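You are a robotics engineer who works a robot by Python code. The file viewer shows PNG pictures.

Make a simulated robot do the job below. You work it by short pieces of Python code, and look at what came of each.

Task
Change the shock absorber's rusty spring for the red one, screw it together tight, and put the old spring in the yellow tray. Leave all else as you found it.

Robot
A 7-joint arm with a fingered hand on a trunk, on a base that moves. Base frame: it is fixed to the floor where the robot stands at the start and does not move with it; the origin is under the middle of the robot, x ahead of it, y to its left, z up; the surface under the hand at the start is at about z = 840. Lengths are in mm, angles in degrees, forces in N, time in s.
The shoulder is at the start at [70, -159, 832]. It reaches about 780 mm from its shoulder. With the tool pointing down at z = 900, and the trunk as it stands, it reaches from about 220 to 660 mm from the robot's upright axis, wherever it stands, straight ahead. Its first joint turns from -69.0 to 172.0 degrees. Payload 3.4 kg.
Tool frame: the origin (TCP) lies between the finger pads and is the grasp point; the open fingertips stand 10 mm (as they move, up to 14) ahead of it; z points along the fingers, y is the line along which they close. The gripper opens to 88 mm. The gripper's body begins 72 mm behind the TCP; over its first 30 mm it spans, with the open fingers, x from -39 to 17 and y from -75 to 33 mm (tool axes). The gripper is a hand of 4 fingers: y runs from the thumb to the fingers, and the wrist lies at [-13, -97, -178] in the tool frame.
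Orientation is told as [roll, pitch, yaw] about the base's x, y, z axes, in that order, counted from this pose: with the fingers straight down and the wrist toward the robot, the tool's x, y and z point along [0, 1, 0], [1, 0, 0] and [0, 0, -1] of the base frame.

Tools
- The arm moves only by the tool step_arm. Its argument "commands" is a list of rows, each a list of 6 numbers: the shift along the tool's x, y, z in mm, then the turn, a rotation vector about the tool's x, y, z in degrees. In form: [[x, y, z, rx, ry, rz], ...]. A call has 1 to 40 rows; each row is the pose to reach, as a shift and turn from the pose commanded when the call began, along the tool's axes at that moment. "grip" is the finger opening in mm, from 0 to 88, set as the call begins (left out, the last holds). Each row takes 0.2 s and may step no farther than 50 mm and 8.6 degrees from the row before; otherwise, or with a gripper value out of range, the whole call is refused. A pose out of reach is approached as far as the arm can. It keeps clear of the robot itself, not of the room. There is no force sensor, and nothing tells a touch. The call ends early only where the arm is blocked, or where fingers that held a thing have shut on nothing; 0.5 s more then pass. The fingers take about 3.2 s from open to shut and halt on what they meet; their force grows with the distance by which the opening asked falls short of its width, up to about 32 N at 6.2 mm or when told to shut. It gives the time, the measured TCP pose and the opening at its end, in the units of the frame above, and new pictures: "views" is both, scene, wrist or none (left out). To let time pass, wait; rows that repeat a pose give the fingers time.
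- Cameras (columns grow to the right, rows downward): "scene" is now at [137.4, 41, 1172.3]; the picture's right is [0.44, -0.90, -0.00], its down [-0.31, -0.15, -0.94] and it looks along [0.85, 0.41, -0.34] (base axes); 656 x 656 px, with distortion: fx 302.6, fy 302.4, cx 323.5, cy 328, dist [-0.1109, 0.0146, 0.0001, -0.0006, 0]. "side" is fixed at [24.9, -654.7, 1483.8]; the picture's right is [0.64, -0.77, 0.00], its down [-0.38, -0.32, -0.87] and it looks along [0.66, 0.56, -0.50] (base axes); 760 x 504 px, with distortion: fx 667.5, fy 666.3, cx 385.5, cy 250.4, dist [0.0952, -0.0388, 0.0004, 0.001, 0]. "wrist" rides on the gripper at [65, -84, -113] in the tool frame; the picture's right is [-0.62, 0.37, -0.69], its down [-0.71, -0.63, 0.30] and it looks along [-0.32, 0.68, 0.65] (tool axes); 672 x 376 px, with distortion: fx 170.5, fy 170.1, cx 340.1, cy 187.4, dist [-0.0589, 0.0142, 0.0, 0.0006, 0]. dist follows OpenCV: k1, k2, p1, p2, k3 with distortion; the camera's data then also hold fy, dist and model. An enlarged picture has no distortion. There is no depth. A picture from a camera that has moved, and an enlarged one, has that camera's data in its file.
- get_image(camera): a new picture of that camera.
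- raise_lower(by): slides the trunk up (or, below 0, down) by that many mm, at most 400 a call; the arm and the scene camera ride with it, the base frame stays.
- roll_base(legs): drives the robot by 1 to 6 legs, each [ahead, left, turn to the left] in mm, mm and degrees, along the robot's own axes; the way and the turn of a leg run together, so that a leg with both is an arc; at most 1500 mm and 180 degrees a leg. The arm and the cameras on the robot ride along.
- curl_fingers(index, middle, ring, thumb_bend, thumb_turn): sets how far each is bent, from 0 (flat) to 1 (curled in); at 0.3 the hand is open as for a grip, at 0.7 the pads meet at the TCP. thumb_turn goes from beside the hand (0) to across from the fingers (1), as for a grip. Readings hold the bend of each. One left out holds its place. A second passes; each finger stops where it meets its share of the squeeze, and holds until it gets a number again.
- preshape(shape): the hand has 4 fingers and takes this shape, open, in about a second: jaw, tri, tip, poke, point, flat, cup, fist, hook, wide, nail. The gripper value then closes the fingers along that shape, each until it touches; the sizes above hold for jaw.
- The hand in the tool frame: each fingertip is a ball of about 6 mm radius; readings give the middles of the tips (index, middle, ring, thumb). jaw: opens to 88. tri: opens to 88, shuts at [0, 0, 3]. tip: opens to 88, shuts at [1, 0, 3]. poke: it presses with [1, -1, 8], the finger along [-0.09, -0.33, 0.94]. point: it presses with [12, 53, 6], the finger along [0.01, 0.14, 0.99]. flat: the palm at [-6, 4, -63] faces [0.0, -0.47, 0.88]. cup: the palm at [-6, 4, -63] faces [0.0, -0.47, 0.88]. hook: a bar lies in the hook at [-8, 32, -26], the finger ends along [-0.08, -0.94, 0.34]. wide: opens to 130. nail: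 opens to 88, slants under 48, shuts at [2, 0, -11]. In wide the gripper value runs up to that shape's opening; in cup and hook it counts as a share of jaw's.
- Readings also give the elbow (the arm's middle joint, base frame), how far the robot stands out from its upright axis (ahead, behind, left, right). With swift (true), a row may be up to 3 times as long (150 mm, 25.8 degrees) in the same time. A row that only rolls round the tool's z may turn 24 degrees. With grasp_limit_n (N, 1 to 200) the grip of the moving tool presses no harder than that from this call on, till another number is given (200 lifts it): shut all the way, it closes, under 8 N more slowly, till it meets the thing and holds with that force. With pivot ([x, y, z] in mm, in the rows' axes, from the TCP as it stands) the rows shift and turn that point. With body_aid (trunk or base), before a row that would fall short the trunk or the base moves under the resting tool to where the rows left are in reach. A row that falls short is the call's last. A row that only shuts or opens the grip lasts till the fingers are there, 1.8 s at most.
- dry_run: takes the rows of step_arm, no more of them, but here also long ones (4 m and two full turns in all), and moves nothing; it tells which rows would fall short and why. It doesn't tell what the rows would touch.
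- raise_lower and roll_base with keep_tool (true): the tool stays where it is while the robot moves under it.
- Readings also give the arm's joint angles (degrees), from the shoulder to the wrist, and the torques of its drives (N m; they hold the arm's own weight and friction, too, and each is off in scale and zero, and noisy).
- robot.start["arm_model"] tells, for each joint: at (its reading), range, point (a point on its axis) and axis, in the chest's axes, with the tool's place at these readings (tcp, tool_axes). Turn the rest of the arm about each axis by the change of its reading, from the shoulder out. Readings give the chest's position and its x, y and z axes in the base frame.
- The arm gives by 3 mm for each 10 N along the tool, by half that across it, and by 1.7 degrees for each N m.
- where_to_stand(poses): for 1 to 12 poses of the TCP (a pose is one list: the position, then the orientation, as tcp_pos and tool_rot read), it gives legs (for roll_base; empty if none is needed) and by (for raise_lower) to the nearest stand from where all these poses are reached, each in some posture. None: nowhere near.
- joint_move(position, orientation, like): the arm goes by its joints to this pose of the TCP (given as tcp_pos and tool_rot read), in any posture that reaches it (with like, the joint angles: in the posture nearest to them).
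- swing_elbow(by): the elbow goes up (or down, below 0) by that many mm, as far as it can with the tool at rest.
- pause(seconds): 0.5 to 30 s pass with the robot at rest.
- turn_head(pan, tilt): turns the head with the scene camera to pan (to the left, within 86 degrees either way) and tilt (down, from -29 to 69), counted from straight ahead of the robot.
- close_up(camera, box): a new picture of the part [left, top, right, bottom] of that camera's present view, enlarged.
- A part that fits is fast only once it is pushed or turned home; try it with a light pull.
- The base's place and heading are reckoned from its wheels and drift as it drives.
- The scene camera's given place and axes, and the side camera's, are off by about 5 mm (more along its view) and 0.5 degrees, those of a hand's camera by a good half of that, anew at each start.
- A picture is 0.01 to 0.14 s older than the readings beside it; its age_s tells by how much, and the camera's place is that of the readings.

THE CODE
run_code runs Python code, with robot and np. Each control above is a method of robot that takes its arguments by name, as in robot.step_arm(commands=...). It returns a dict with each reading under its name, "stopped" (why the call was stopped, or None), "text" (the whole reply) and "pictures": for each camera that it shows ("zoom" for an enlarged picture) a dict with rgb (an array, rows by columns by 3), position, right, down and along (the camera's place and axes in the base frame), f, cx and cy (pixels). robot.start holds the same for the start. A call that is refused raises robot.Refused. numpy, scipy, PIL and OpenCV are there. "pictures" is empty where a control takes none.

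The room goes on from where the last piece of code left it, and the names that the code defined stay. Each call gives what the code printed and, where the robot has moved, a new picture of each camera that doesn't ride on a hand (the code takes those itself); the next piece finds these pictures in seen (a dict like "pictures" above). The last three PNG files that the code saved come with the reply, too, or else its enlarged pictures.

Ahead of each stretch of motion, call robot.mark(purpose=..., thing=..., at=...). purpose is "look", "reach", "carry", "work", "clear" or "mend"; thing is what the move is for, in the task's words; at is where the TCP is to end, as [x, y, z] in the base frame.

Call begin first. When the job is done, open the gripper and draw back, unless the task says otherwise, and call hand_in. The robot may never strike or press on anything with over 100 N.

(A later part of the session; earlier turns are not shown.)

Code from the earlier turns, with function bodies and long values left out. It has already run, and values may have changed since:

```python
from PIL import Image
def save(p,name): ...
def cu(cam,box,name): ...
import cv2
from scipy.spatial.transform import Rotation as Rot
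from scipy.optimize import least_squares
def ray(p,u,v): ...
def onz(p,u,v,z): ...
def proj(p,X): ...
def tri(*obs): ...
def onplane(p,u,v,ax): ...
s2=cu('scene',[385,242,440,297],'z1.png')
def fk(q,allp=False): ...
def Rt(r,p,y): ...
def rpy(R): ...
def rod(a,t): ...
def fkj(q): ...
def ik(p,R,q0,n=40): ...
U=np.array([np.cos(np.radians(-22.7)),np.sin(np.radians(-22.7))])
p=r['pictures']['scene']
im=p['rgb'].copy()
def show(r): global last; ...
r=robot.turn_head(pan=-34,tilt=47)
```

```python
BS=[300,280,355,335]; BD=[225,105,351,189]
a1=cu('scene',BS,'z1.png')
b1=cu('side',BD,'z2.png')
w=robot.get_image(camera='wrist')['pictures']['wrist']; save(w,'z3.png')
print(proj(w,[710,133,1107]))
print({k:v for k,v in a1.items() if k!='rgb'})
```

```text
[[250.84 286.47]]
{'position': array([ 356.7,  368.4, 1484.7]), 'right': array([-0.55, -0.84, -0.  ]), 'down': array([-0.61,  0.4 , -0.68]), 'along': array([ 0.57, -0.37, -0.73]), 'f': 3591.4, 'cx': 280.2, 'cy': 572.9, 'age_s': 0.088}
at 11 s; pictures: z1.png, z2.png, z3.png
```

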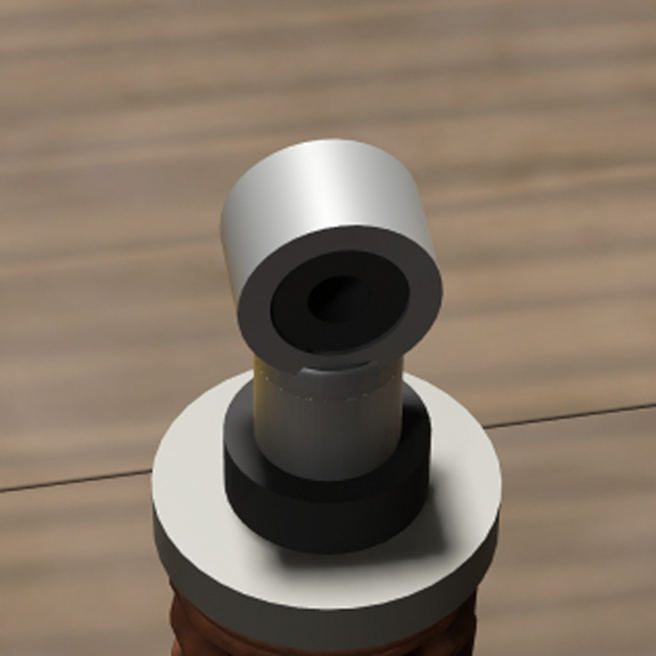

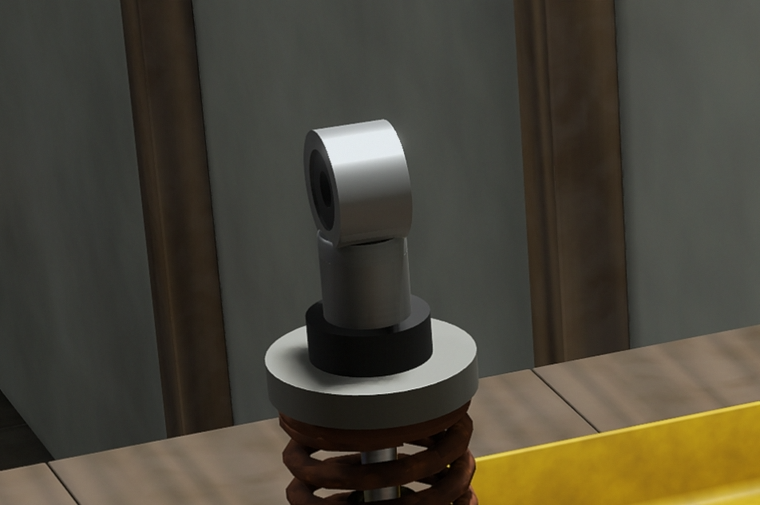

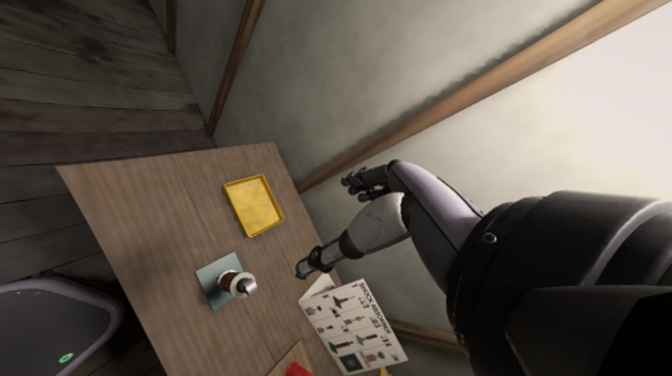

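```python
def circ(c,r,ax=(0,0,1),n=180):
    ax=np.array(ax,float);ax/=np.linalg.norm(ax)
    e1=np.cross(ax,[0.3,0.9,0.1]);e1/=np.linalg.norm(e1);e2=np.cross(ax,e1)
    t=np.linspace(0,2*np.pi,n)[:,None];return np.array(c)+r*(np.cos(t)*e1+np.sin(t)*e2)
def overlay(p,curves,name,col=(0,255,0)):
    im=p['rgb'].copy()
    for c in curves:
        q=proj(p,c)
        cv2.polylines(im,[np.round(q*16).astype(np.int32)],False,col,1,cv2.LINE_AA,4)
    Image.fromarray(im).save(name)
print('seat',tri((a1,326.5,481),(b1,371,355)),onz(a1,326.5,481,1057.3),onz(b1,371,355,1057.3),tri((s2,326.5,497),(b1,371,355)),tri((s2,326.5,497),(a1,326.5,481)))
print('eye',tri((a1,331.5,254),(b1,358,183)),'face',tri((a1,340,299),(b1,322,188)))
c1=cu('wrist',[185,250,297,313],'z1.png')
CP=np.array(last['tcp_pos'],float);CR=Rt(*last['tool_rot'])
def rows_for(poses,P=None,R=None):
    P=CP if P is None else P;R=CR if R is None else R
    return [[float(x) for x in np.r_[R.T@(np.array(p)-P),np.degrees(Rot.from_matrix(R.T@Q).as_rotvec())]] for p,Q in poses]
E=np.array([710,133,1107.])
print(robot.dry_run(commands=rows_for([(E+[0,0,50],Rt(0,0,-25))]+[(E,Rt(0,0,y)) for y in range(-25,170,15)]))['text'])
print(robot.dry_run(commands=rows_for([(E+[0,0,50],Rt(0,0,-25))]+[(E,Rt(0,0,y)) for y in range(-25,-215,-15)]))['text'])
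```

```text
seat (array([ 707.13,  130.6 , 1055.62]), [1.7297046449277407, 1.7297046449279494]) [ 703.61  132.57 1057.3 ] [ 707.54  129.3  1057.3 ] (array([ 709.2 ,  131.39, 1057.02]), [0.7681728989977035, 0.7681728989981962]) (array([ 703.84,  131.74, 1058.06]), [1.1478329595611005, 1.1478329595612013])
eye (array([ 707.26,  129.99, 1105.68]), [1.3077167614967284, 1.3077167614969778]) face (array([ 698.21,  134.49, 1105.59]), [1.5225976604496474, 1.5225976604496936])
every row is in reach
fingertips at the last pose, as now bent (base frame): [[662.0, 150.0, 1105.0], [667.0, 163.0, 1104.0], [673.0, 175.0, 1107.0], [754.0, 112.0, 1106.0]]
every row is in reach
fingertips at the last pose, as now bent (base frame): [[662.0, 150.0, 1105.0], [667.0, 163.0, 1104.0], [673.0, 175.0, 1107.0], [754.0, 112.0, 1106.0]]
at 11 s; pictures: scene, side, z1.png
```

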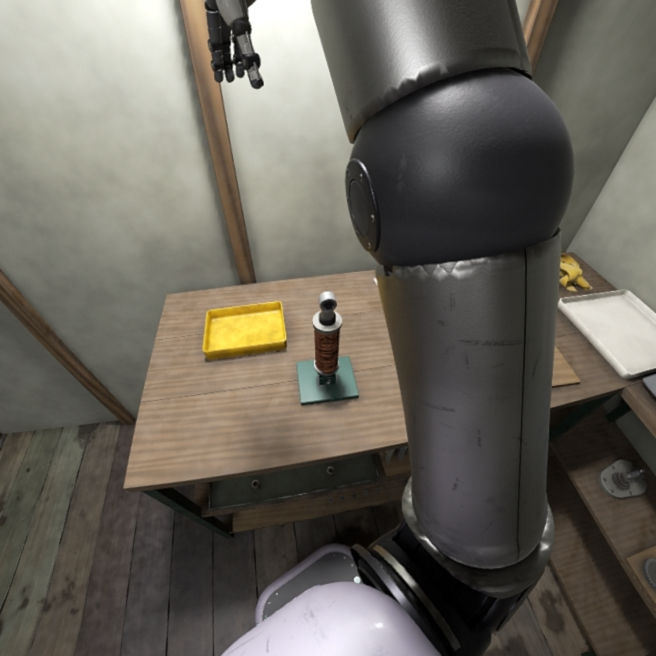

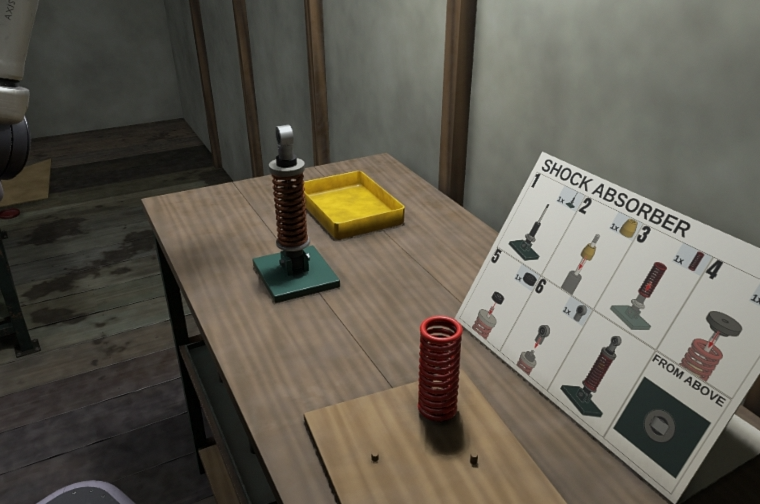

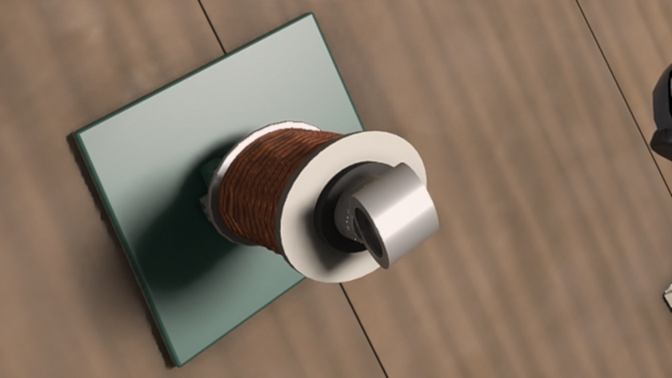

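```python
from scipy.spatial.transform import Slerp
print('wrist+scene',tri((a1,326.5,481),(c1,353,206)),onz(c1,353,206,1057.3))
def plan(wps,v=35,w=7.5,blend=40,ease=True):
    """smooth rows from the commanded pose through waypoints [(p,R)]"""
    Ps=[CP]+[np.array(p,float) for p,_ in wps];Rs=[CR]+[Q for _,Q in wps]
    L=[max(np.linalg.norm(Ps[i+1]-Ps[i])/v,np.degrees(Rot.from_matrix(Rs[i].T@Rs[i+1]).magnitude())/w,1e-3) for i in range(len(wps))]
    S=np.r_[0,np.cumsum(L)];sl=Slerp(S,Rot.from_matrix(np.array(Rs)));Pa=np.array(Ps)
    lin=lambda s:np.array([np.interp(s,S,Pa[:,k]) for k in range(3)])
    def pos(s):
        for i in range(1,len(S)-1):
            b=min(blend/v,L[i-1]/2,L[i]/2)
            if b>0 and abs(s-S[i])<b:
                t=(s-S[i]+b)/(2*b);return (1-t)**2*lin(S[i]-b)+2*t*(1-t)*Pa[i]+t*t*lin(S[i]+b)
        return lin(s)
    n=max(1,int(np.ceil(S[-1])))
    while True:
        sp=np.array([min(1,(k+1)/3,(n-k)/3) if ease else 1 for k in range(n)])
        if sp.sum()>=S[-1]-1e-9:break
        n+=1
    ss=np.minimum(np.cumsum(sp)/sp.sum()*S[-1],S[-1])
    return [(pos(s),sl(s).as_matrix()) for s in ss]
def run(poses,quiet=False,**kw):
    global CP,CR,last
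    for i in range(0,len(poses),40):
        ch=poses[i:i+40]
        r=robot.step_arm(commands=rows_for(ch),**kw);last=r
        CP,CR=np.array(ch[-1][0],float),ch[-1][1]
        if r['stopped']:
            print('STOPPED',r['text']);raise RuntimeError('stopped')
    if not quiet:
        show(r);print('  cmd',CP,rpy(CR),'err',np.array(r['tcp_pos'])-CP)
    return r
def go(wps,v=35,w=7.5,blend=40,**kw): return run(plan(wps,v,w,blend),**kw)
def hold(n=1,**kw): return run([(CP,CR)]*n,**kw)
robot.mark(purpose='reach',thing="shock absorber's top eye",at=[705,132,1110])
show(robot.preshape(shape='tri'))
CP=np.array(last['tcp_pos'],float);CR=Rt(*last['tool_rot'])
go([([705,132,1150],Rt(0,0,-25))],v=45,grip=50)
c2=cu('wrist',[190,130,400,290],'z1.png')
b2=cu('side',[205,65,365,185],'z2.png')
```

```text
wrist+scene (array([ 706.45,  132.43, 1054.  ]), [1.5839313629435376, 1.5839313629434766]) [ 706.66  135.01 1057.3 ]
t 12.2 stop None tcp [753.9, 226.7, 1452.5] rot [0.0, 0.0, 0.7] w 86.4 
  q [158.1, -1.1, -20.5, 33.6, 18.1, -89.3, -10.2] tau [8.21, -0.84, -0.07, -3.62, 0.08, 0.42, -0.04] 
  tips [[7.3, 48.5, 2.2], [-6.9, 50.7, 3.4], [-21.0, -4.8, -41.9], [0.1, -49.9, 1.2]] bend [0.31, 0.3, 0.92, 0.3, 0.97] trunk [-810.0, 30.0] base [240.5, 416.0, 0.6]
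t 17.5 stop None tcp [704.5, 131.4, 1151.2] rot [-0.1, -0.2, -24.9] w 51.5 
  q [147.7, 73.9, 54.0, 117.3, -102.0, -85.5, 64.3] tau [6.65, -9.66, 5.74, -1.89, -0.27, 0.35, -0.05] 
  tips [[6.5, 31.1, 2.7], [-7.3, 31.3, 3.5], [-21.1, -5.6, -45.8], [0.1, -31.8, 2.7]] bend [0.47, 0.47, 0.95, 0.46, 0.99] trunk [-810.0, 30.0] base [240.5, 416.1, 0.6]
  cmd [ 705.  132. 1150.] [  0.   0. -25.] err [-0.5 -0.6  1.2]
at 18 s; pictures: scene, side, z1.png, z2.png
```

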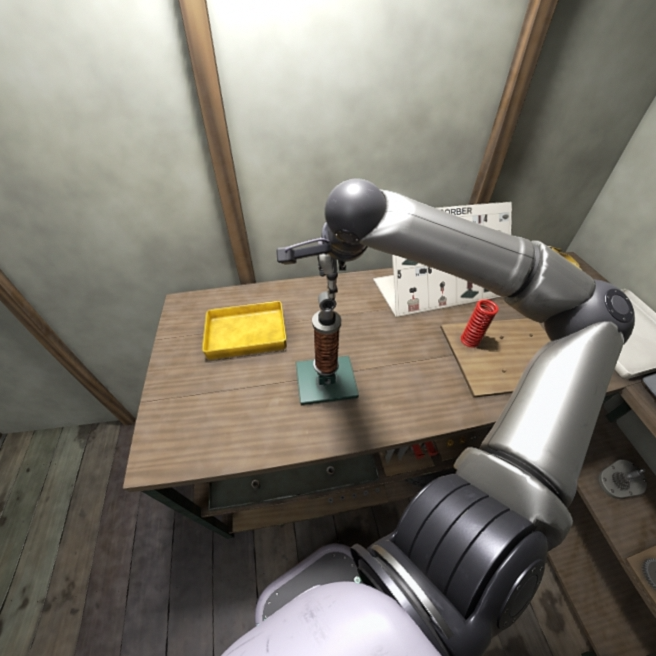

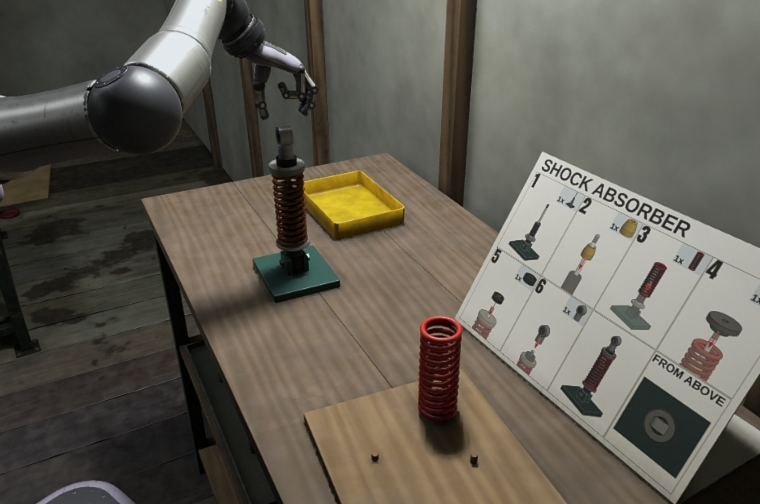

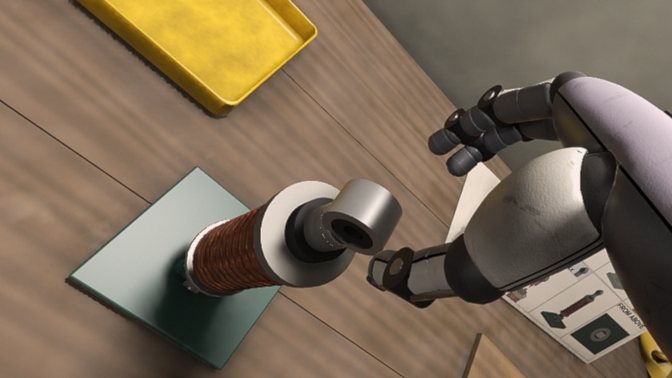

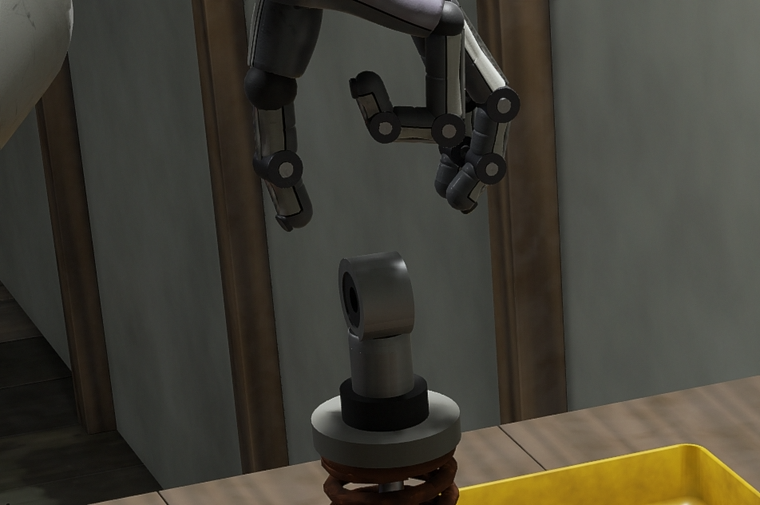

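```python
def tips(r=None):
    r=r or last
    return np.array(r['tcp_pos'])+np.array(r['fingertips'])@Rt(*r['tool_rot']).T
def tipc(p,r=None,off=0):
    return [circ(t+off,6,t-p['position'],40) for t in tips(r)]
def eye_model(c,yaw,z0=1057.3):
    a=np.array([np.cos(np.radians(yaw)),np.sin(np.radians(yaw)),0]);c=np.array(c,float)
    return [circ(c+10*a,16,a),circ(c-10*a,16,a),circ(c+[0,0,-37.5],12),circ(c+[0,0,-37.5],17),circ(c+[0,0,-49.7],29)]
c3=cu('wrist',[255,160,367,235],'z1.png')
b3=cu('side',[225,90,351,174],'z2.png')
a3=cu('scene',[300,275,355,330],'z3.png')
print(tri((a1,326.5,481),(c2,307.5,234)),tri((a1,340,299),(c2,352,234)),tri((c1,353,206),(c2,307.5,234)))
overlay(c3,tipc(c3)+eye_model([705,132,1107],-25),'z1.png')
overlay(b3,tipc(b3)+eye_model([705,132,1107],-25),'z2.png')
overlay(a3,tipc(a3)+eye_model([705,132,1107],-25),'z3.png')
```

```text
(array([ 705.77,  132.61, 1054.46]), [1.4399307617839887, 1.4399307617839239]) (array([ 699.76,  133.12, 1101.61]), [0.059356627717188644, 0.05935662771714682]) (array([ 706.97,  132.76, 1050.7 ]), [0.2953373684690912, 0.295337368469017])
at 18 s; pictures: z1.png, z2.png, z3.png
```

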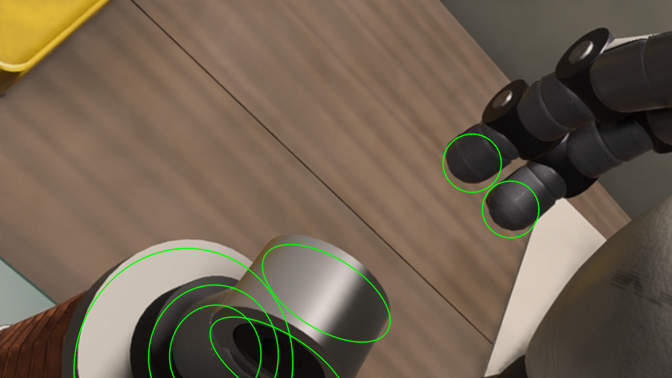

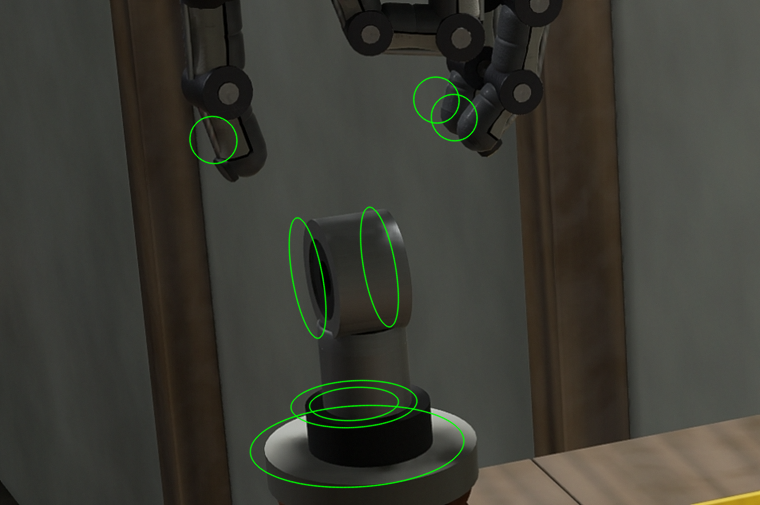

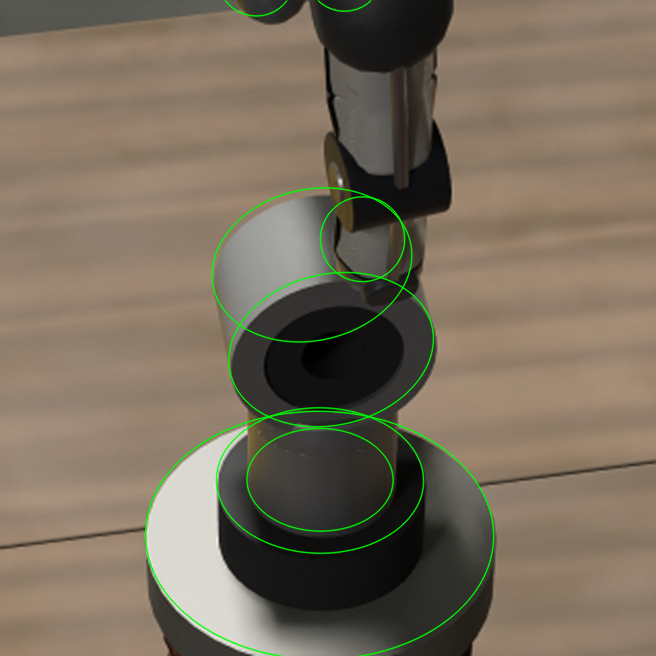

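```python
T=tips()
obs_known=[('side',b3,T[3],(243,157)),('side',b3,T[1],(479,132)),('side',b3,T[0],(461,115)),
 ('scene',a3,T[3],(379,252)),('scene',a3,T[0],(270,-12)),
 ('wrist',c3,T[0],(474,156)),('wrist',c3,T[1],(512,204)),('wrist',c2,T[3],(387,268))]
obs_sh=[('side',b1,0,(371,355)),('scene',a1,0,(326.5,481)),('wrist',c2,0,(307.5,234)),('wrist',c1,0,(353,206)),
 ('side',b1,1,(322,188)),('scene',a1,1,(340,299)),('wrist',c2,1,(352,234))]
def corr(p,x):
    M=np.array([p['right'],p['down'],p['along']]).T
    M2=M@Rot.from_rotvec(np.radians(x[3:])).as_matrix()
    q=dict(p);q['position']=p['position']+M@x[:3];q['right'],q['down'],q['along']=M2.T;return q
def rerr(p,X,uv): return (proj(p,X)[0]-uv)/p['f']*((X-p['position'])@p['along'])
def res(x):
    C={'side':x[0:6],'scene':x[6:12],'wrist':x[12:18]};S=x[18:21];o=[]
    F=S+[-10*np.cos(np.radians(25)),10*np.sin(np.radians(25)),49.7]
    for c,p,X,uv in obs_known:o+=list(rerr(corr(p,C[c]),X,uv)/0.5)
    for c,p,k,uv in obs_sh:o+=list(rerr(corr(p,C[c]),[S,F][k],uv)/(1.5 if p is c1 else 0.4))
    o+=list(C['side']/[8,8,10,.7,.7,.7])+list(C['scene']/[4,4,6,.4,.4,.4])+list(C['wrist']/[2,2,3,.25,.25,.25])
    return np.array(o)
sol=least_squares(res,np.r_[np.zeros(18),705,132,1057]);x=sol.x
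CAL={'side':x[0:6],'scene':x[6:12],'wrist':x[12:18]};print(CAL,x[18:]);print(sol.fun)
```

```text
{'side': array([-2.57,  1.  , -6.46,  0.13, -0.28,  0.43]), 'scene': array([-1.55, -1.32, -2.74, -0.01, -0.12,  0.14]), 'wrist': array([-1.22,  1.54, -1.89,  0.01,  0.26,  0.05])} [ 703.51  135.94 1061.08]
[-0.65 -0.15  0.62  0.25  0.7   0.11  0.02 -0.76  0.56 -0.25 -0.04 -0.36 -0.08 -1.26 -1.22  2.22  0.33 -0.52  0.1  -0.03  4.2  -1.92 -1.33  0.94 -0.89  0.35
 -0.61  0.8  -2.89  1.35 -0.32  0.13 -0.65  0.19 -0.4   0.61 -0.39 -0.33 -0.46 -0.02 -0.3   0.35 -0.61  0.77 -0.63  0.04  1.03  0.2 ]
at 18 s; pictures: none, as the robot has not moved
```

```python
c4=cu('wrist',[245,195,357,258],'z1.png')
q=corr(c4,CAL['wrist']);overlay(q,tipc(q)+eye_model([703.5,135.9,1110.8],-25),'z2.png')
```

```text
at 18 s; pictures: z1.png, z2.png
```

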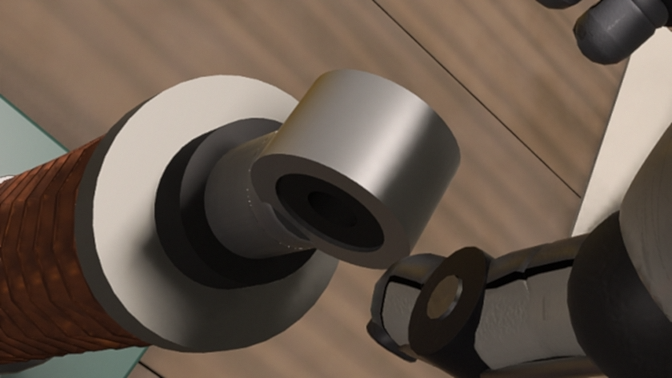

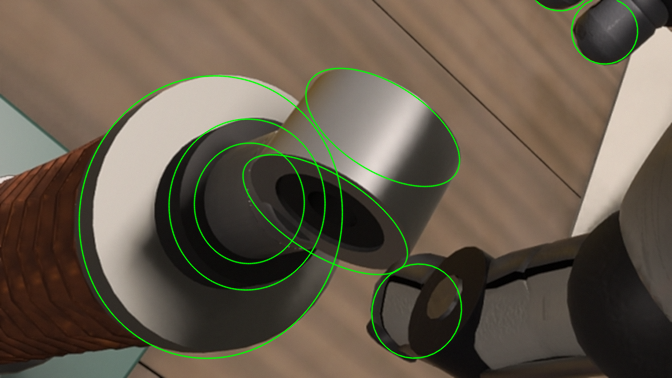

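```python
from scipy.ndimage import map_coordinates, gaussian_filter
def snap(p,pts,rng=4):
    pts=np.array(pts,float);im=gaussian_filter(p['rgb'].astype(float),(1,1,0))
    if len(pts)>=7:
        (cx,cy),(A,B),an=cv2.fitEllipse(pts.astype(np.float32));t=np.radians(an)
        Q=np.array([[np.cos(t),np.sin(t)],[-np.sin(t),np.cos(t)]]);N=((pts-[cx,cy])@Q.T/[A*A,B*B])@Q
    else:
        g=np.gradient(pts,axis=0);N=np.stack([g[:,1],-g[:,0]],1)
    N/=np.linalg.norm(N,axis=1)[:,None];out=[]
    s=np.arange(-rng,rng+.01,.25)
    for q,n in zip(pts,N):
        xy=q+s[:,None]*n
        pr=np.stack([map_coordinates(im[...,k],[xy[:,1],xy[:,0]],order=3) for k in range(3)],1)
        g=np.linalg.norm(np.gradient(pr,axis=0),axis=1);out.append(xy[np.argmax(g)])
    return np.array(out)
def cdist(p,pts,c,r,ax=(0,0,1)):
    q=proj(p,circ(c,r,ax,361));ctr=q.mean(0);o=[]
    for t in pts:
        i=min(np.argmin(((q-t)**2).sum(1)),359);d=q[i+1]-q[i];n=np.array([d[1],-d[0]]);n/=np.linalg.norm(n)
        if n@(q[i]-ctr)<0:n=-n
        o.append(n@(t-q[i]))
    return np.array(o)/p['f']*((np.array(c)-p['position'])@p['along'])
ED=[('wrist',c4,'seat',[(94,200),(100,160),(118,125),(150,95),(185,79),(220,74),(260,80),(290,94),(97,255),(110,292),(135,325),(170,346),(210,352),(255,344),(295,320),(320,292),(336,265)]),
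('scene',a1,'seat',[(152,484),(160,445),(185,410),(225,381),(430,381),(470,411),(494,450),(501,485),(490,532),(450,578),(390,603),(327,610),(260,601),(205,577),(165,535)]),
('side',b1,'seat',[(265,360),(280,339),(300,328),(440,322),(465,333),(477,350),(460,373),(420,388),(370,394),(320,391),(280,378)]),
('wrist',c4,'near',[(251,173),(260,158),(280,153),(320,160),(360,183),(392,213),(409,243),(402,262),(378,268),(340,260)]),
('scene',a1,'near',[(237,312),(247,275),(285,240),(350,225),(410,240),(440,275),(436,315),(410,348),(250,348)]),
('wrist',c4,'far',[(320,78),(345,69),(385,79),(420,99),(447,126),(459,158)]),
('scene',a1,'far',[(221,225),(235,185),(275,151),(333,139),(385,152),(415,180)]),
('side',b1,'far',[(388,122),(399,135),(407,160),(412,190),(412,215),(407,233)]),
('side',b1,'near',[(311,131),(306,145),(304,168),(307,195),(314,222)])]
ED=[(c,p,k,snap(p,pts)) for c,p,k,pts in ED]
def res2(x):
    C={'side':x[0:6],'scene':x[6:12],'wrist':x[12:18]};S=x[18:21];rs,re,hw,h,yaw=x[21:26];o=[]
    a=np.array([np.cos(np.radians(yaw)),np.sin(np.radians(yaw)),0]);Ec=S+[0,0,h]
    for c,p,X,uv in obs_known[:-1]:o+=list(rerr(corr(p,C[c]),X,uv)/0.5)
    for c,p,k,pts in ED:
        q=corr(p,C[c])
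        o+=list((cdist(q,pts,S,rs) if k=='seat' else cdist(q,pts,Ec+(hw if k=='far' else -hw)*a,re,a))/0.25)
    o+=list(C['side']/[8,8,10,.7,.7,.7])+list(C['scene']/[4,4,6,.4,.4,.4])+list(C['wrist']/[2,2,4,.25,.25,.25])
    return np.array(o)
sol=least_squares(res2,np.r_[np.zeros(18),704,135,1059,29,16,10,49.7,-25],loss='soft_l1',diff_step=None,x_scale=1.0,max_nfev=40);x=sol.x
CAL={'side':x[0:6],'scene':x[6:12],'wrist':x[12:18]};print(CAL,x[18:]);print(sol.fun)
```

```text
{'side': array([-3.75, -4.85, -4.84, -0.09, -0.12, -0.06]), 'scene': array([-2.46, -2.54,  0.56, -0.08,  0.02, -0.11]), 'wrist': array([-0.24,  0.99, -5.18,  0.02,  0.  ,  0.  ])} [ 703.93  135.29 1061.33   28.95   15.91   10.02   48.79  -24.66]
[-1.4  -0.9   0.31  0.4   0.42  0.04  0.06 -0.19  0.58 -0.44 -0.37  0.62 -0.68 -0.64 -0.22 -0.51  0.1  -0.57 -0.1   0.23  0.24  0.23 -0.43 -0.29  0.72  6.94
  0.84 -0.56 -0.32 -0.49 -0.05 -0.39  0.14  0.14  0.32  0.1  -0.19 -0.09 -0.18 -0.15  0.15 -0.06  0.05 -0.01 -0.11  0.16 -0.04  0.13  0.3  -0.06  0.06 -0.25
  0.08  0.24  0.08  0.27 -0.06 -0.2  -0.04  0.12 -0.03 -0.11  0.13  0.08 -3.12 -0.16 -0.21  0.32 -0.07 -0.18 -0.03 -0.06  0.28  0.39  0.22 -0.07  0.18 -0.01
 -0.09 -0.07 -0.12 -0.17  0.13 -0.02  0.06  0.15  0.1   0.31  0.52  0.41  0.13 -0.15 -0.18 -0.15 -0.51  0.1   0.02 -0.16 -0.16 -0.47 -0.61 -0.48 -0.12 -0.18
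 -0.08 -0.62 -0.64  0.09 -0.2   0.04 -0.27 -0.12  0.5  -1.29  0.07  0.    0.01]
at 18 s; pictures: none, as the robot has not moved
```

```python
AXS=np.array([703.9,135.3]);ZE=1110.1;YE=-24.7
OFF=np.array(last['tcp_pos'])-CP
def at(z,xy=None): return np.r_[AXS if xy is None else xy,z]-OFF
def cc(cam,box,name): return corr(cu(cam,box,name),CAL[cam])
go([(at(1111.5),Rt(0,0,YE))],v=20)
hold(1,grip=0)
BW=[262,170,374,260]
c5=cc('wrist',BW,'z1.png');b5=cc('side',BD,'z2.png');a5=cc('scene',BS,'z3.png')
```

```text
t 18.8 stop None tcp [703.9, 135.4, 1110.5] rot [-0.1, -0.1, -24.5] w 51.5 
  q [144.8, 76.2, 50.6, 121.4, -107.0, -81.8, 67.6] tau [5.98, -8.09, 5.62, -1.24, -0.42, 0.35, -0.08] 
  tips [[6.5, 31.1, 2.7], [-7.3, 31.3, 3.5], [-21.1, -5.6, -45.8], [0.1, -31.8, 2.7]] bend [0.47, 0.47, 0.95, 0.46, 0.99] trunk [-810.0, 30.0] base [240.5, 416.1, 0.6]
  cmd [ 704.4  135.9 1110.3] [  0.    0.  -24.7] err [-0.5 -0.5  0.2]
t 21.3 stop None tcp [704.0, 134.9, 1109.7] rot [-0.1, -0.4, -24.5] w 8.9 
  q [144.9, 76.4, 50.6, 121.6, -107.3, -81.7, 67.7] tau [6.93, -8.31, 5.96, -1.05, -0.11, 0.35, -0.01] 
  tips [[8.3, 12.2, 3.8], [-6.3, 12.1, 2.8], [-20.9, -5.9, -52.2], [0.1, -10.2, 1.3]] bend [0.64, 0.65, 0.99, 0.65, 1.0] trunk [-810.0, 30.0] base [240.5, 416.0, 0.6]
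  cmd [ 704.4  135.9 1110.3] [  0.    0.  -24.7] err [-0.4 -1.  -0.6]
at 21 s; pictures: scene, side, z1.png, z2.png, z3.png
```

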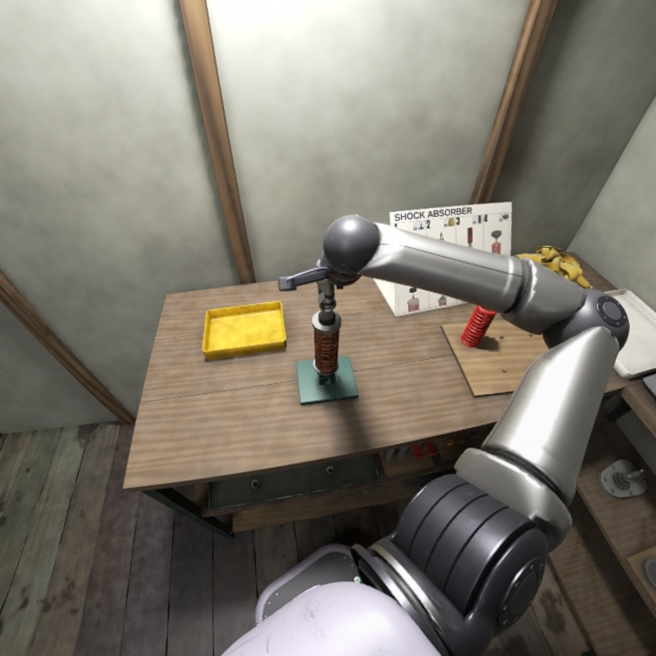

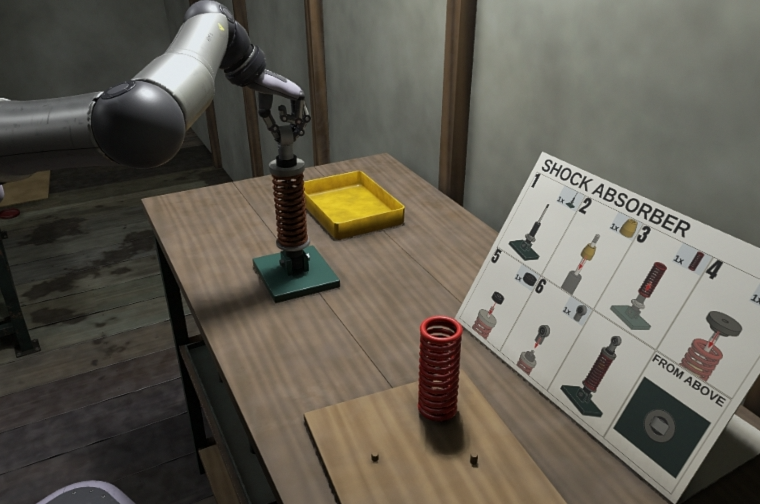

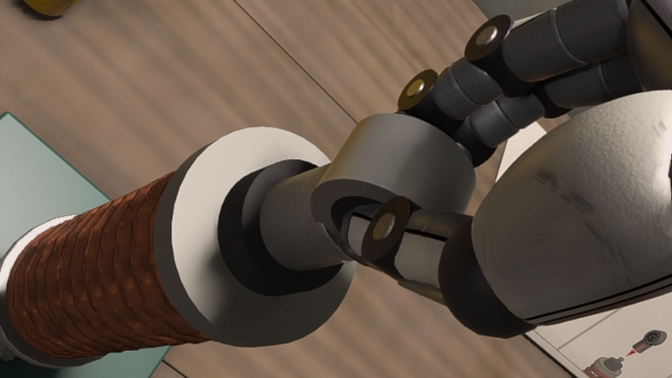

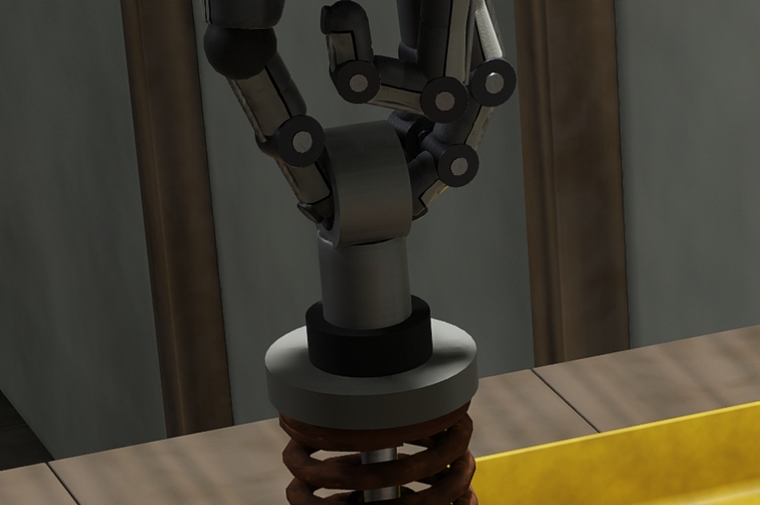

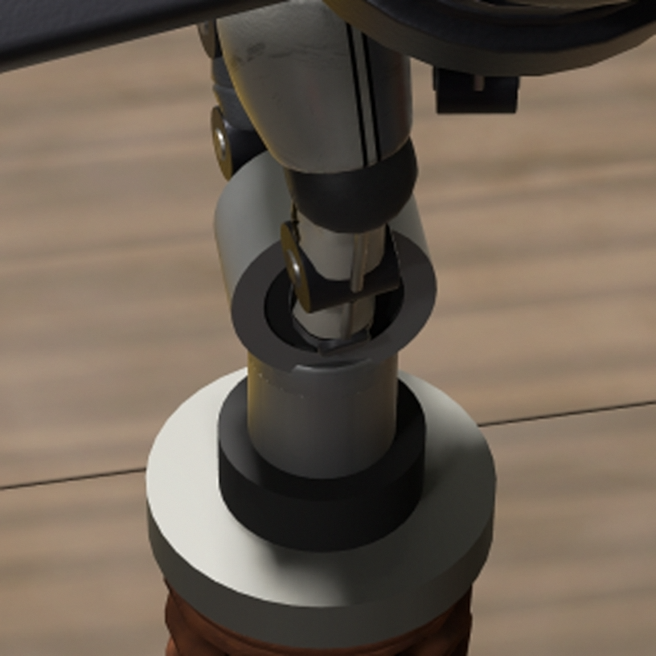

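```python
robot.mark(purpose='work',thing="shock absorber's top eye (unscrew)",at=[704,135,1111])
go([(CP+[0,0,0.3],Rt(0,0,YE+50))],w=6)
c6=cc('wrist',BW,'z1.png');b6=cc('side',BD,'z2.png');a6=cc('scene',BS,'z3.png')
```

```text
t 24.2 stop None tcp [704.2, 138.9, 1110.7] rot [0.2, -0.7, 25.4] w 8.4 
  q [145.0, 84.7, 51.2, 111.7, -81.0, -65.5, 2.0] tau [6.41, -10.63, 6.56, -2.0, -0.48, 0.28, -0.17] 
  tips [[8.7, 9.1, 2.7], [-6.1, 12.6, 3.6], [-21.0, -4.8, -55.3], [-5.7, -9.4, 0.5]] bend [0.68, 0.64, 1.0, 0.64, 1.0] trunk [-810.0, 30.0] base [240.4, 416.2, 0.6]
  cmd [ 704.4  135.9 1110.6] [ 0.   0.  25.3] err [-0.2  3.   0.1]
at 24 s; pictures: scene, side, z1.png, z2.png, z3.png
```

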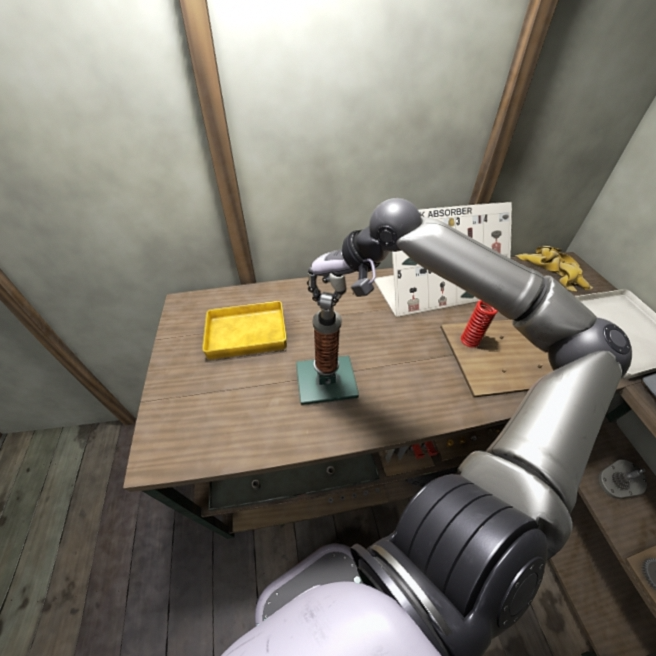

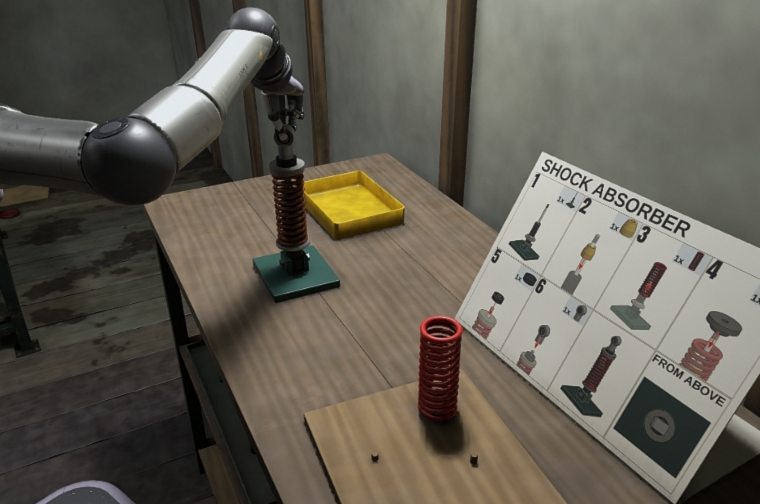

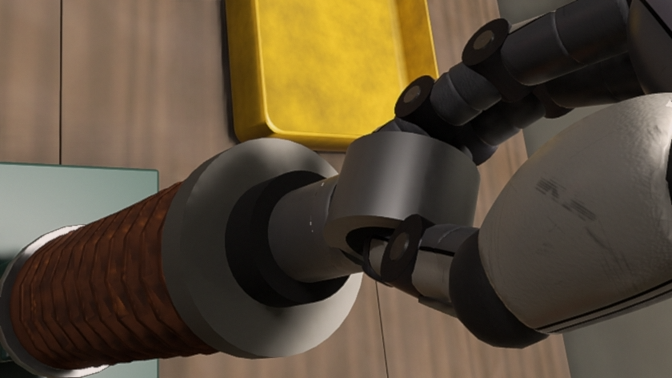

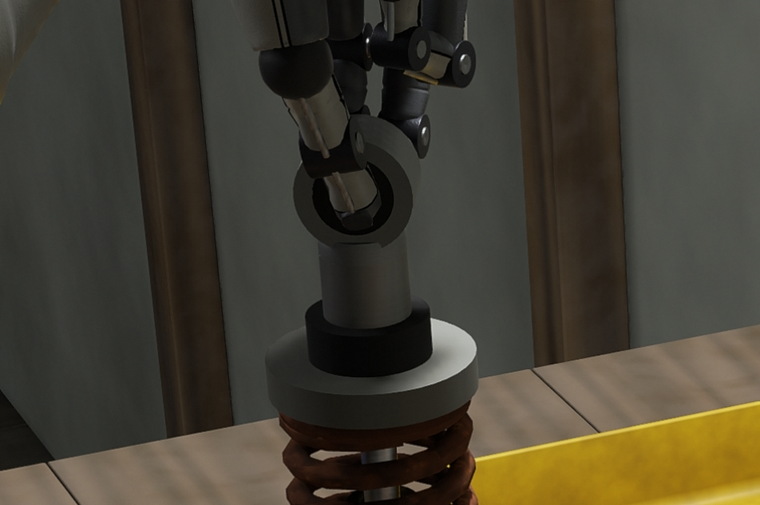

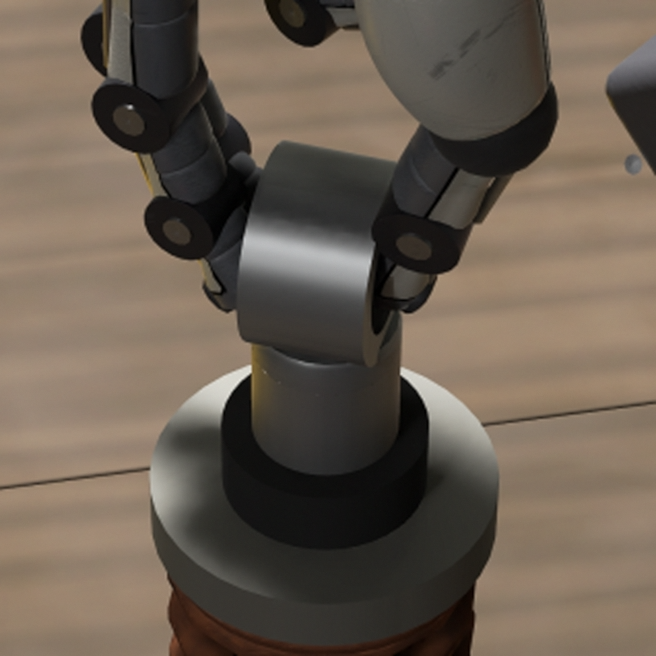

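```python
def edges_near(p,c,r,ax=(0,0,1),rng=6,n=90,thr=2.0):
    im=gaussian_filter(p['rgb'].astype(float),(1,1,0));H,W=im.shape[:2]
    q=proj(p,circ(c,r,ax,n+1));g=np.gradient(q,axis=0)[:-1];q=q[:-1];N=np.stack([g[:,1],-g[:,0]],1);N/=np.linalg.norm(N,axis=1)[:,None]
    s=np.arange(-rng,rng+.01,.5);xy=q[:,None]+s[None,:,None]*N[:,None]
    pr=np.stack([map_coordinates(im[...,k],[xy[...,1],xy[...,0]],order=3,mode='nearest') for k in range(3)],-1)
    G=np.linalg.norm(np.gradient(pr,axis=1),axis=2)*2;j=G.argmax(1)
    ok=(G.max(1)>thr)&(j>0)&(j<len(s)-1)&(q[:,0]>3)&(q[:,0]<W-3)&(q[:,1]>3)&(q[:,1]<H-3)
    return xy[np.arange(n),j][ok]
def fit_pts(items,c0,prior=(50,50,50)):
    """items: (picture, points, radius, dz); vertical axis"""
    c0=np.array(c0,float)
    f=lambda c:np.r_[np.concatenate([cdist(p,pts,c+[0,0,dz],r) for p,pts,r,dz in items])/0.15,(c-c0)/np.array(prior)]
    s=least_squares(f,c0,loss='cauchy');return s.x,float(np.median(np.abs(s.fun))*0.15)
pts5=snap(c5,[(172,230),(180,185),(205,147),(250,127),(295,133),(320,152),(180,285),(205,326),(255,347),(300,338),(335,310),(352,275)])
pts6=snap(c6,[(178,240),(187,195),(215,157),(260,138),(305,146),(328,163),(186,295),(212,337),(262,358),(308,349),(342,320),(358,288)])
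print(fit_pts([(c5,pts5,29,0)],[704,135,1061]),fit_pts([(c6,pts6,29,0)],[704,135,1061]))
print(a1['position'],a5['position'],a6['position'],last['chest position'],last['chest axes'])
print(proj(corr(a1,CAL['scene']),[703.9,135.3,1061.3]),proj(a5,[703.9,135.3,1061.3]),proj(a6,[703.9,135.3,1061.3]))
print(robot.dry_run(commands=rows_for([(CP,Rt(0,0,y)) for y in range(30,170,8)]))['text'])
```

```text
(array([ 703.61,  134.09, 1061.35]), 0.018421991959745754) (array([ 704.33,  134.14, 1059.66]), 0.02473454984552766)
[ 356.7  368.4 1484.7] [ 359.72  367.73 1485.12] [ 359.22  368.83 1485.22] [236.7, 411.9, 1184.2] [[0.9999, 0.0126, 0.0], [-0.0126, 0.9999, 0.0013], [0.0, -0.0013, 1.0]]
[[326.21 479.64]] [[319.99 477.18]] [[323.3  475.54]]
every row is in reach
fingertips at the last pose, as now bent (base frame): [[693.0, 131.0, 1107.0], [692.0, 145.0, 1106.0], [712.0, 156.0, 1165.0], [715.0, 140.0, 1109.0]]
at 24 s; pictures: scene, side
```

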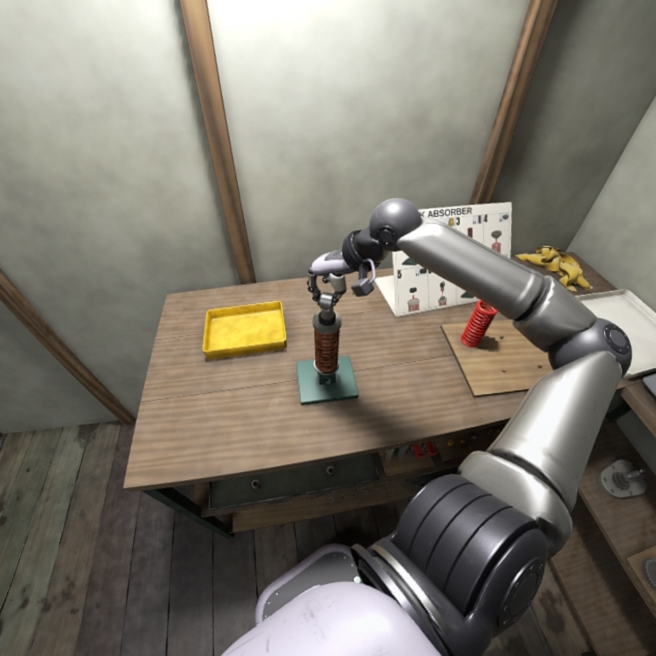

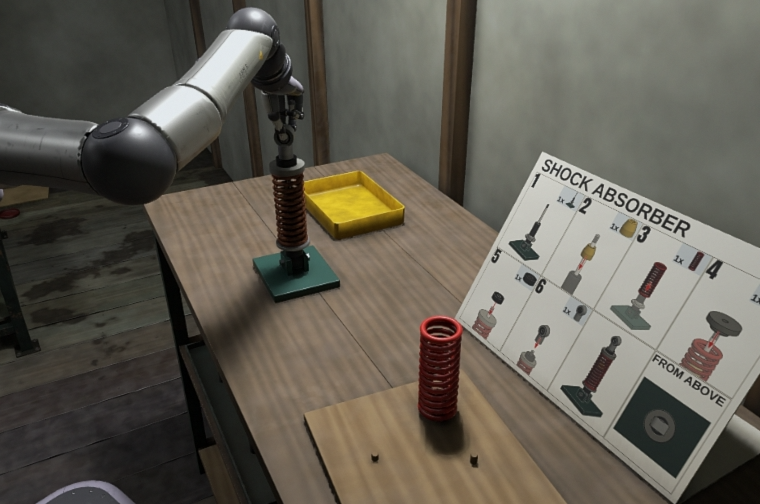

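```python
AXS=np.array([704.0,134.5]);OFF=np.zeros(3)
go([(at(1111.8),Rt(0,0,YE+180))],w=10)
c7=cc('wrist',BW,'z1.png');b7=cc('side',BD,'z2.png');a7=cc('scene',BS,'z3.png')
```

```text
t 27.9 stop None tcp [702.8, 136.2, 1110.6] rot [-0.3, -0.6, 155.4] w 8.3 
  q [126.0, 41.4, 41.9, 61.9, -34.7, -115.6, -143.2] tau [11.7, -4.32, 3.22, -3.32, -0.77, -0.12, -0.02] 
  tips [[7.8, 10.3, 4.1], [-8.0, 10.6, 3.2], [-21.0, -4.8, -55.3], [1.7, -10.2, 2.1]] bend [0.65, 0.67, 1.0, 0.64, 1.0] trunk [-810.0, 30.0] base [240.4, 416.1, 0.6]
  cmd [ 704.   134.5 1111.8] [  0.    0.  155.3] err [-1.2  1.7 -1.2]
at 28 s; pictures: scene, side, z1.png, z2.png, z3.png
```

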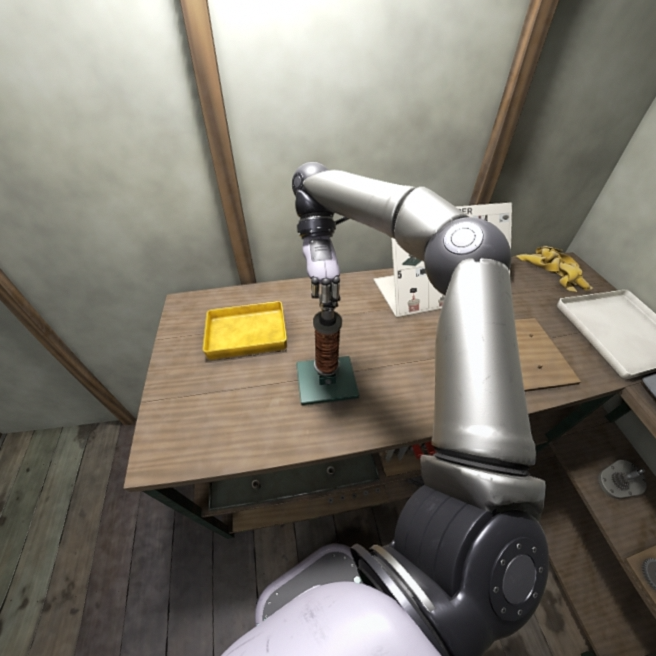

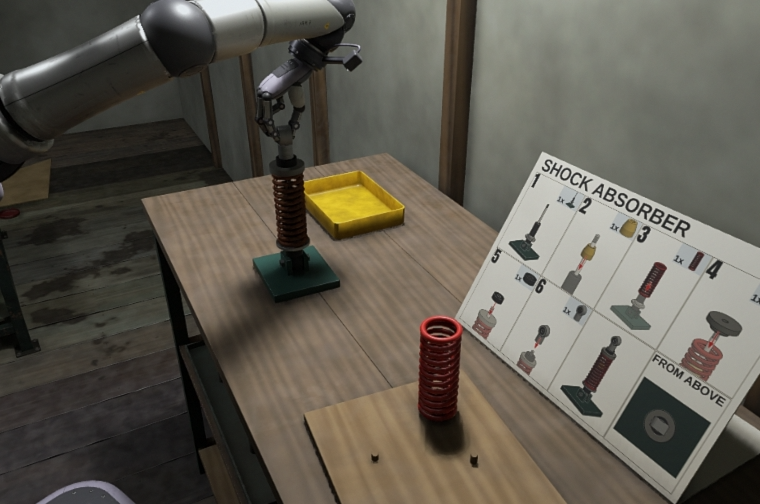

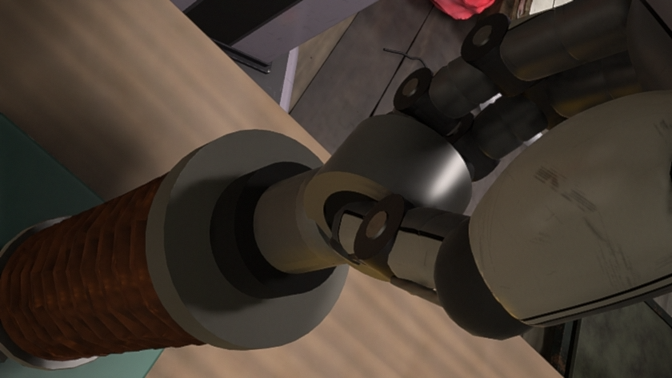

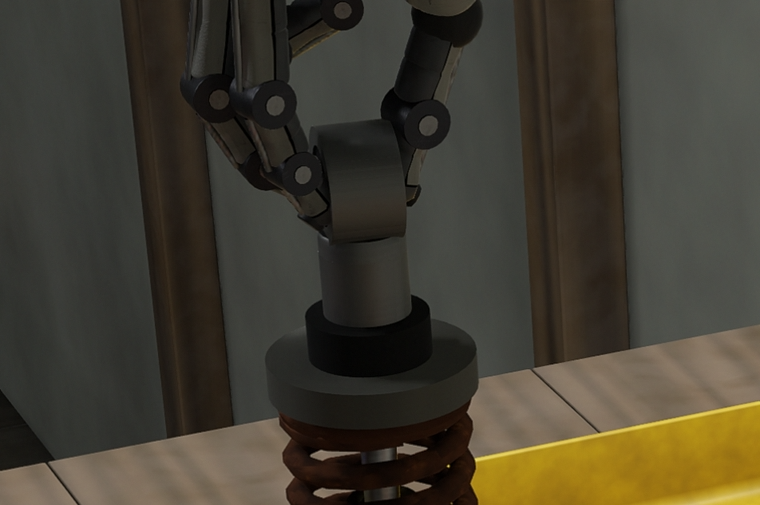

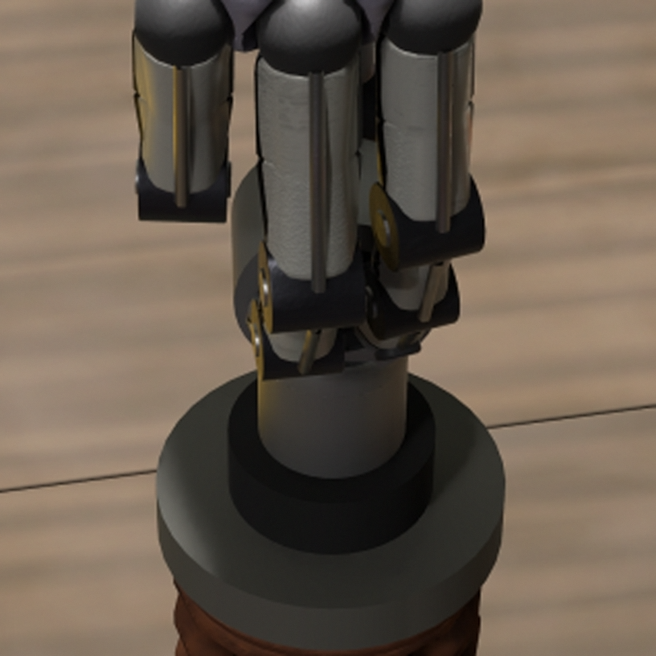

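```python
def shank_v(p,v0=270,v1=340):
    g=gaussian_filter(p['rgb'][v0:v1,360:376].astype(float).mean((1,2)),1);d=-np.gradient(g);i=int(d.argmax())
    i=min(max(i,1),len(d)-2);return v0+i+0.5*(d[i-1]-d[i+1])/(d[i-1]-2*d[i]+d[i+1])
V0=shank_v(b1);PXZ=abs(np.diff(proj(b7,[[704,134,1070],[704,134,1071]])[:,1])[0])
rise=lambda p:(V0-shank_v(p))/PXZ
print([round(rise(p),2) for p in (b5,b6,b7)])
def spin(y0,y1,z1,step=16,xy=None,**kw):
    n=int(np.ceil(abs(y1-y0)/step))+2
    sp=np.array([min(1,(k+1)/3,(n-k)/3) for k in range(n)]);s=np.cumsum(sp)/sp.sum();P0=CP.copy();P1=at(z1,xy)
    return run([(P0+(P1-P0)*t,Rt(0,0,y0+(y1-y0)*t)) for t in s],**kw)
hold(1,grip=50,quiet=True)
try:
    spin(YE+180,-35,1111.8)
except robot.Refused as e:
    print(e);raise
b8=cc('side',BD,'z2.png');a8=cc('scene',BS,'z3.png');print('rise',rise(b8))
overlay(a8,eye_model([704,134.7,ZE+rise(b8)],-35)[:2],'z3.png');c8=cc('wrist',BW,'z1.png')
```

```text
[np.float64(-0.03), np.float64(0.19), np.float64(0.6)]
t 32.7 stop None tcp [703.4, 134.8, 1111.0] rot [0.0, 0.0, -35.0] w 48.8 
  q [151.4, 70.0, 41.6, 121.0, -105.7, -83.5, 80.5] tau [6.31, -9.48, 5.59, -1.87, -0.39, 0.18, -0.03] 
  tips [[6.9, 31.4, 3.0], [-7.8, 31.0, 3.5], [-20.8, -6.0, -45.7], [-0.2, -32.3, 2.1]] bend [0.47, 0.47, 0.95, 0.5, 0.99] trunk [-810.0, 30.0] base [240.5, 416.1, 0.6]
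  cmd [ 704.   134.5 1111.8] [  0.   0. -35.] err [-0.6  0.3 -0.8]
rise 0.5977258801497419
at 33 s; pictures: scene, side, z2.png, z3.png, z1.png
```

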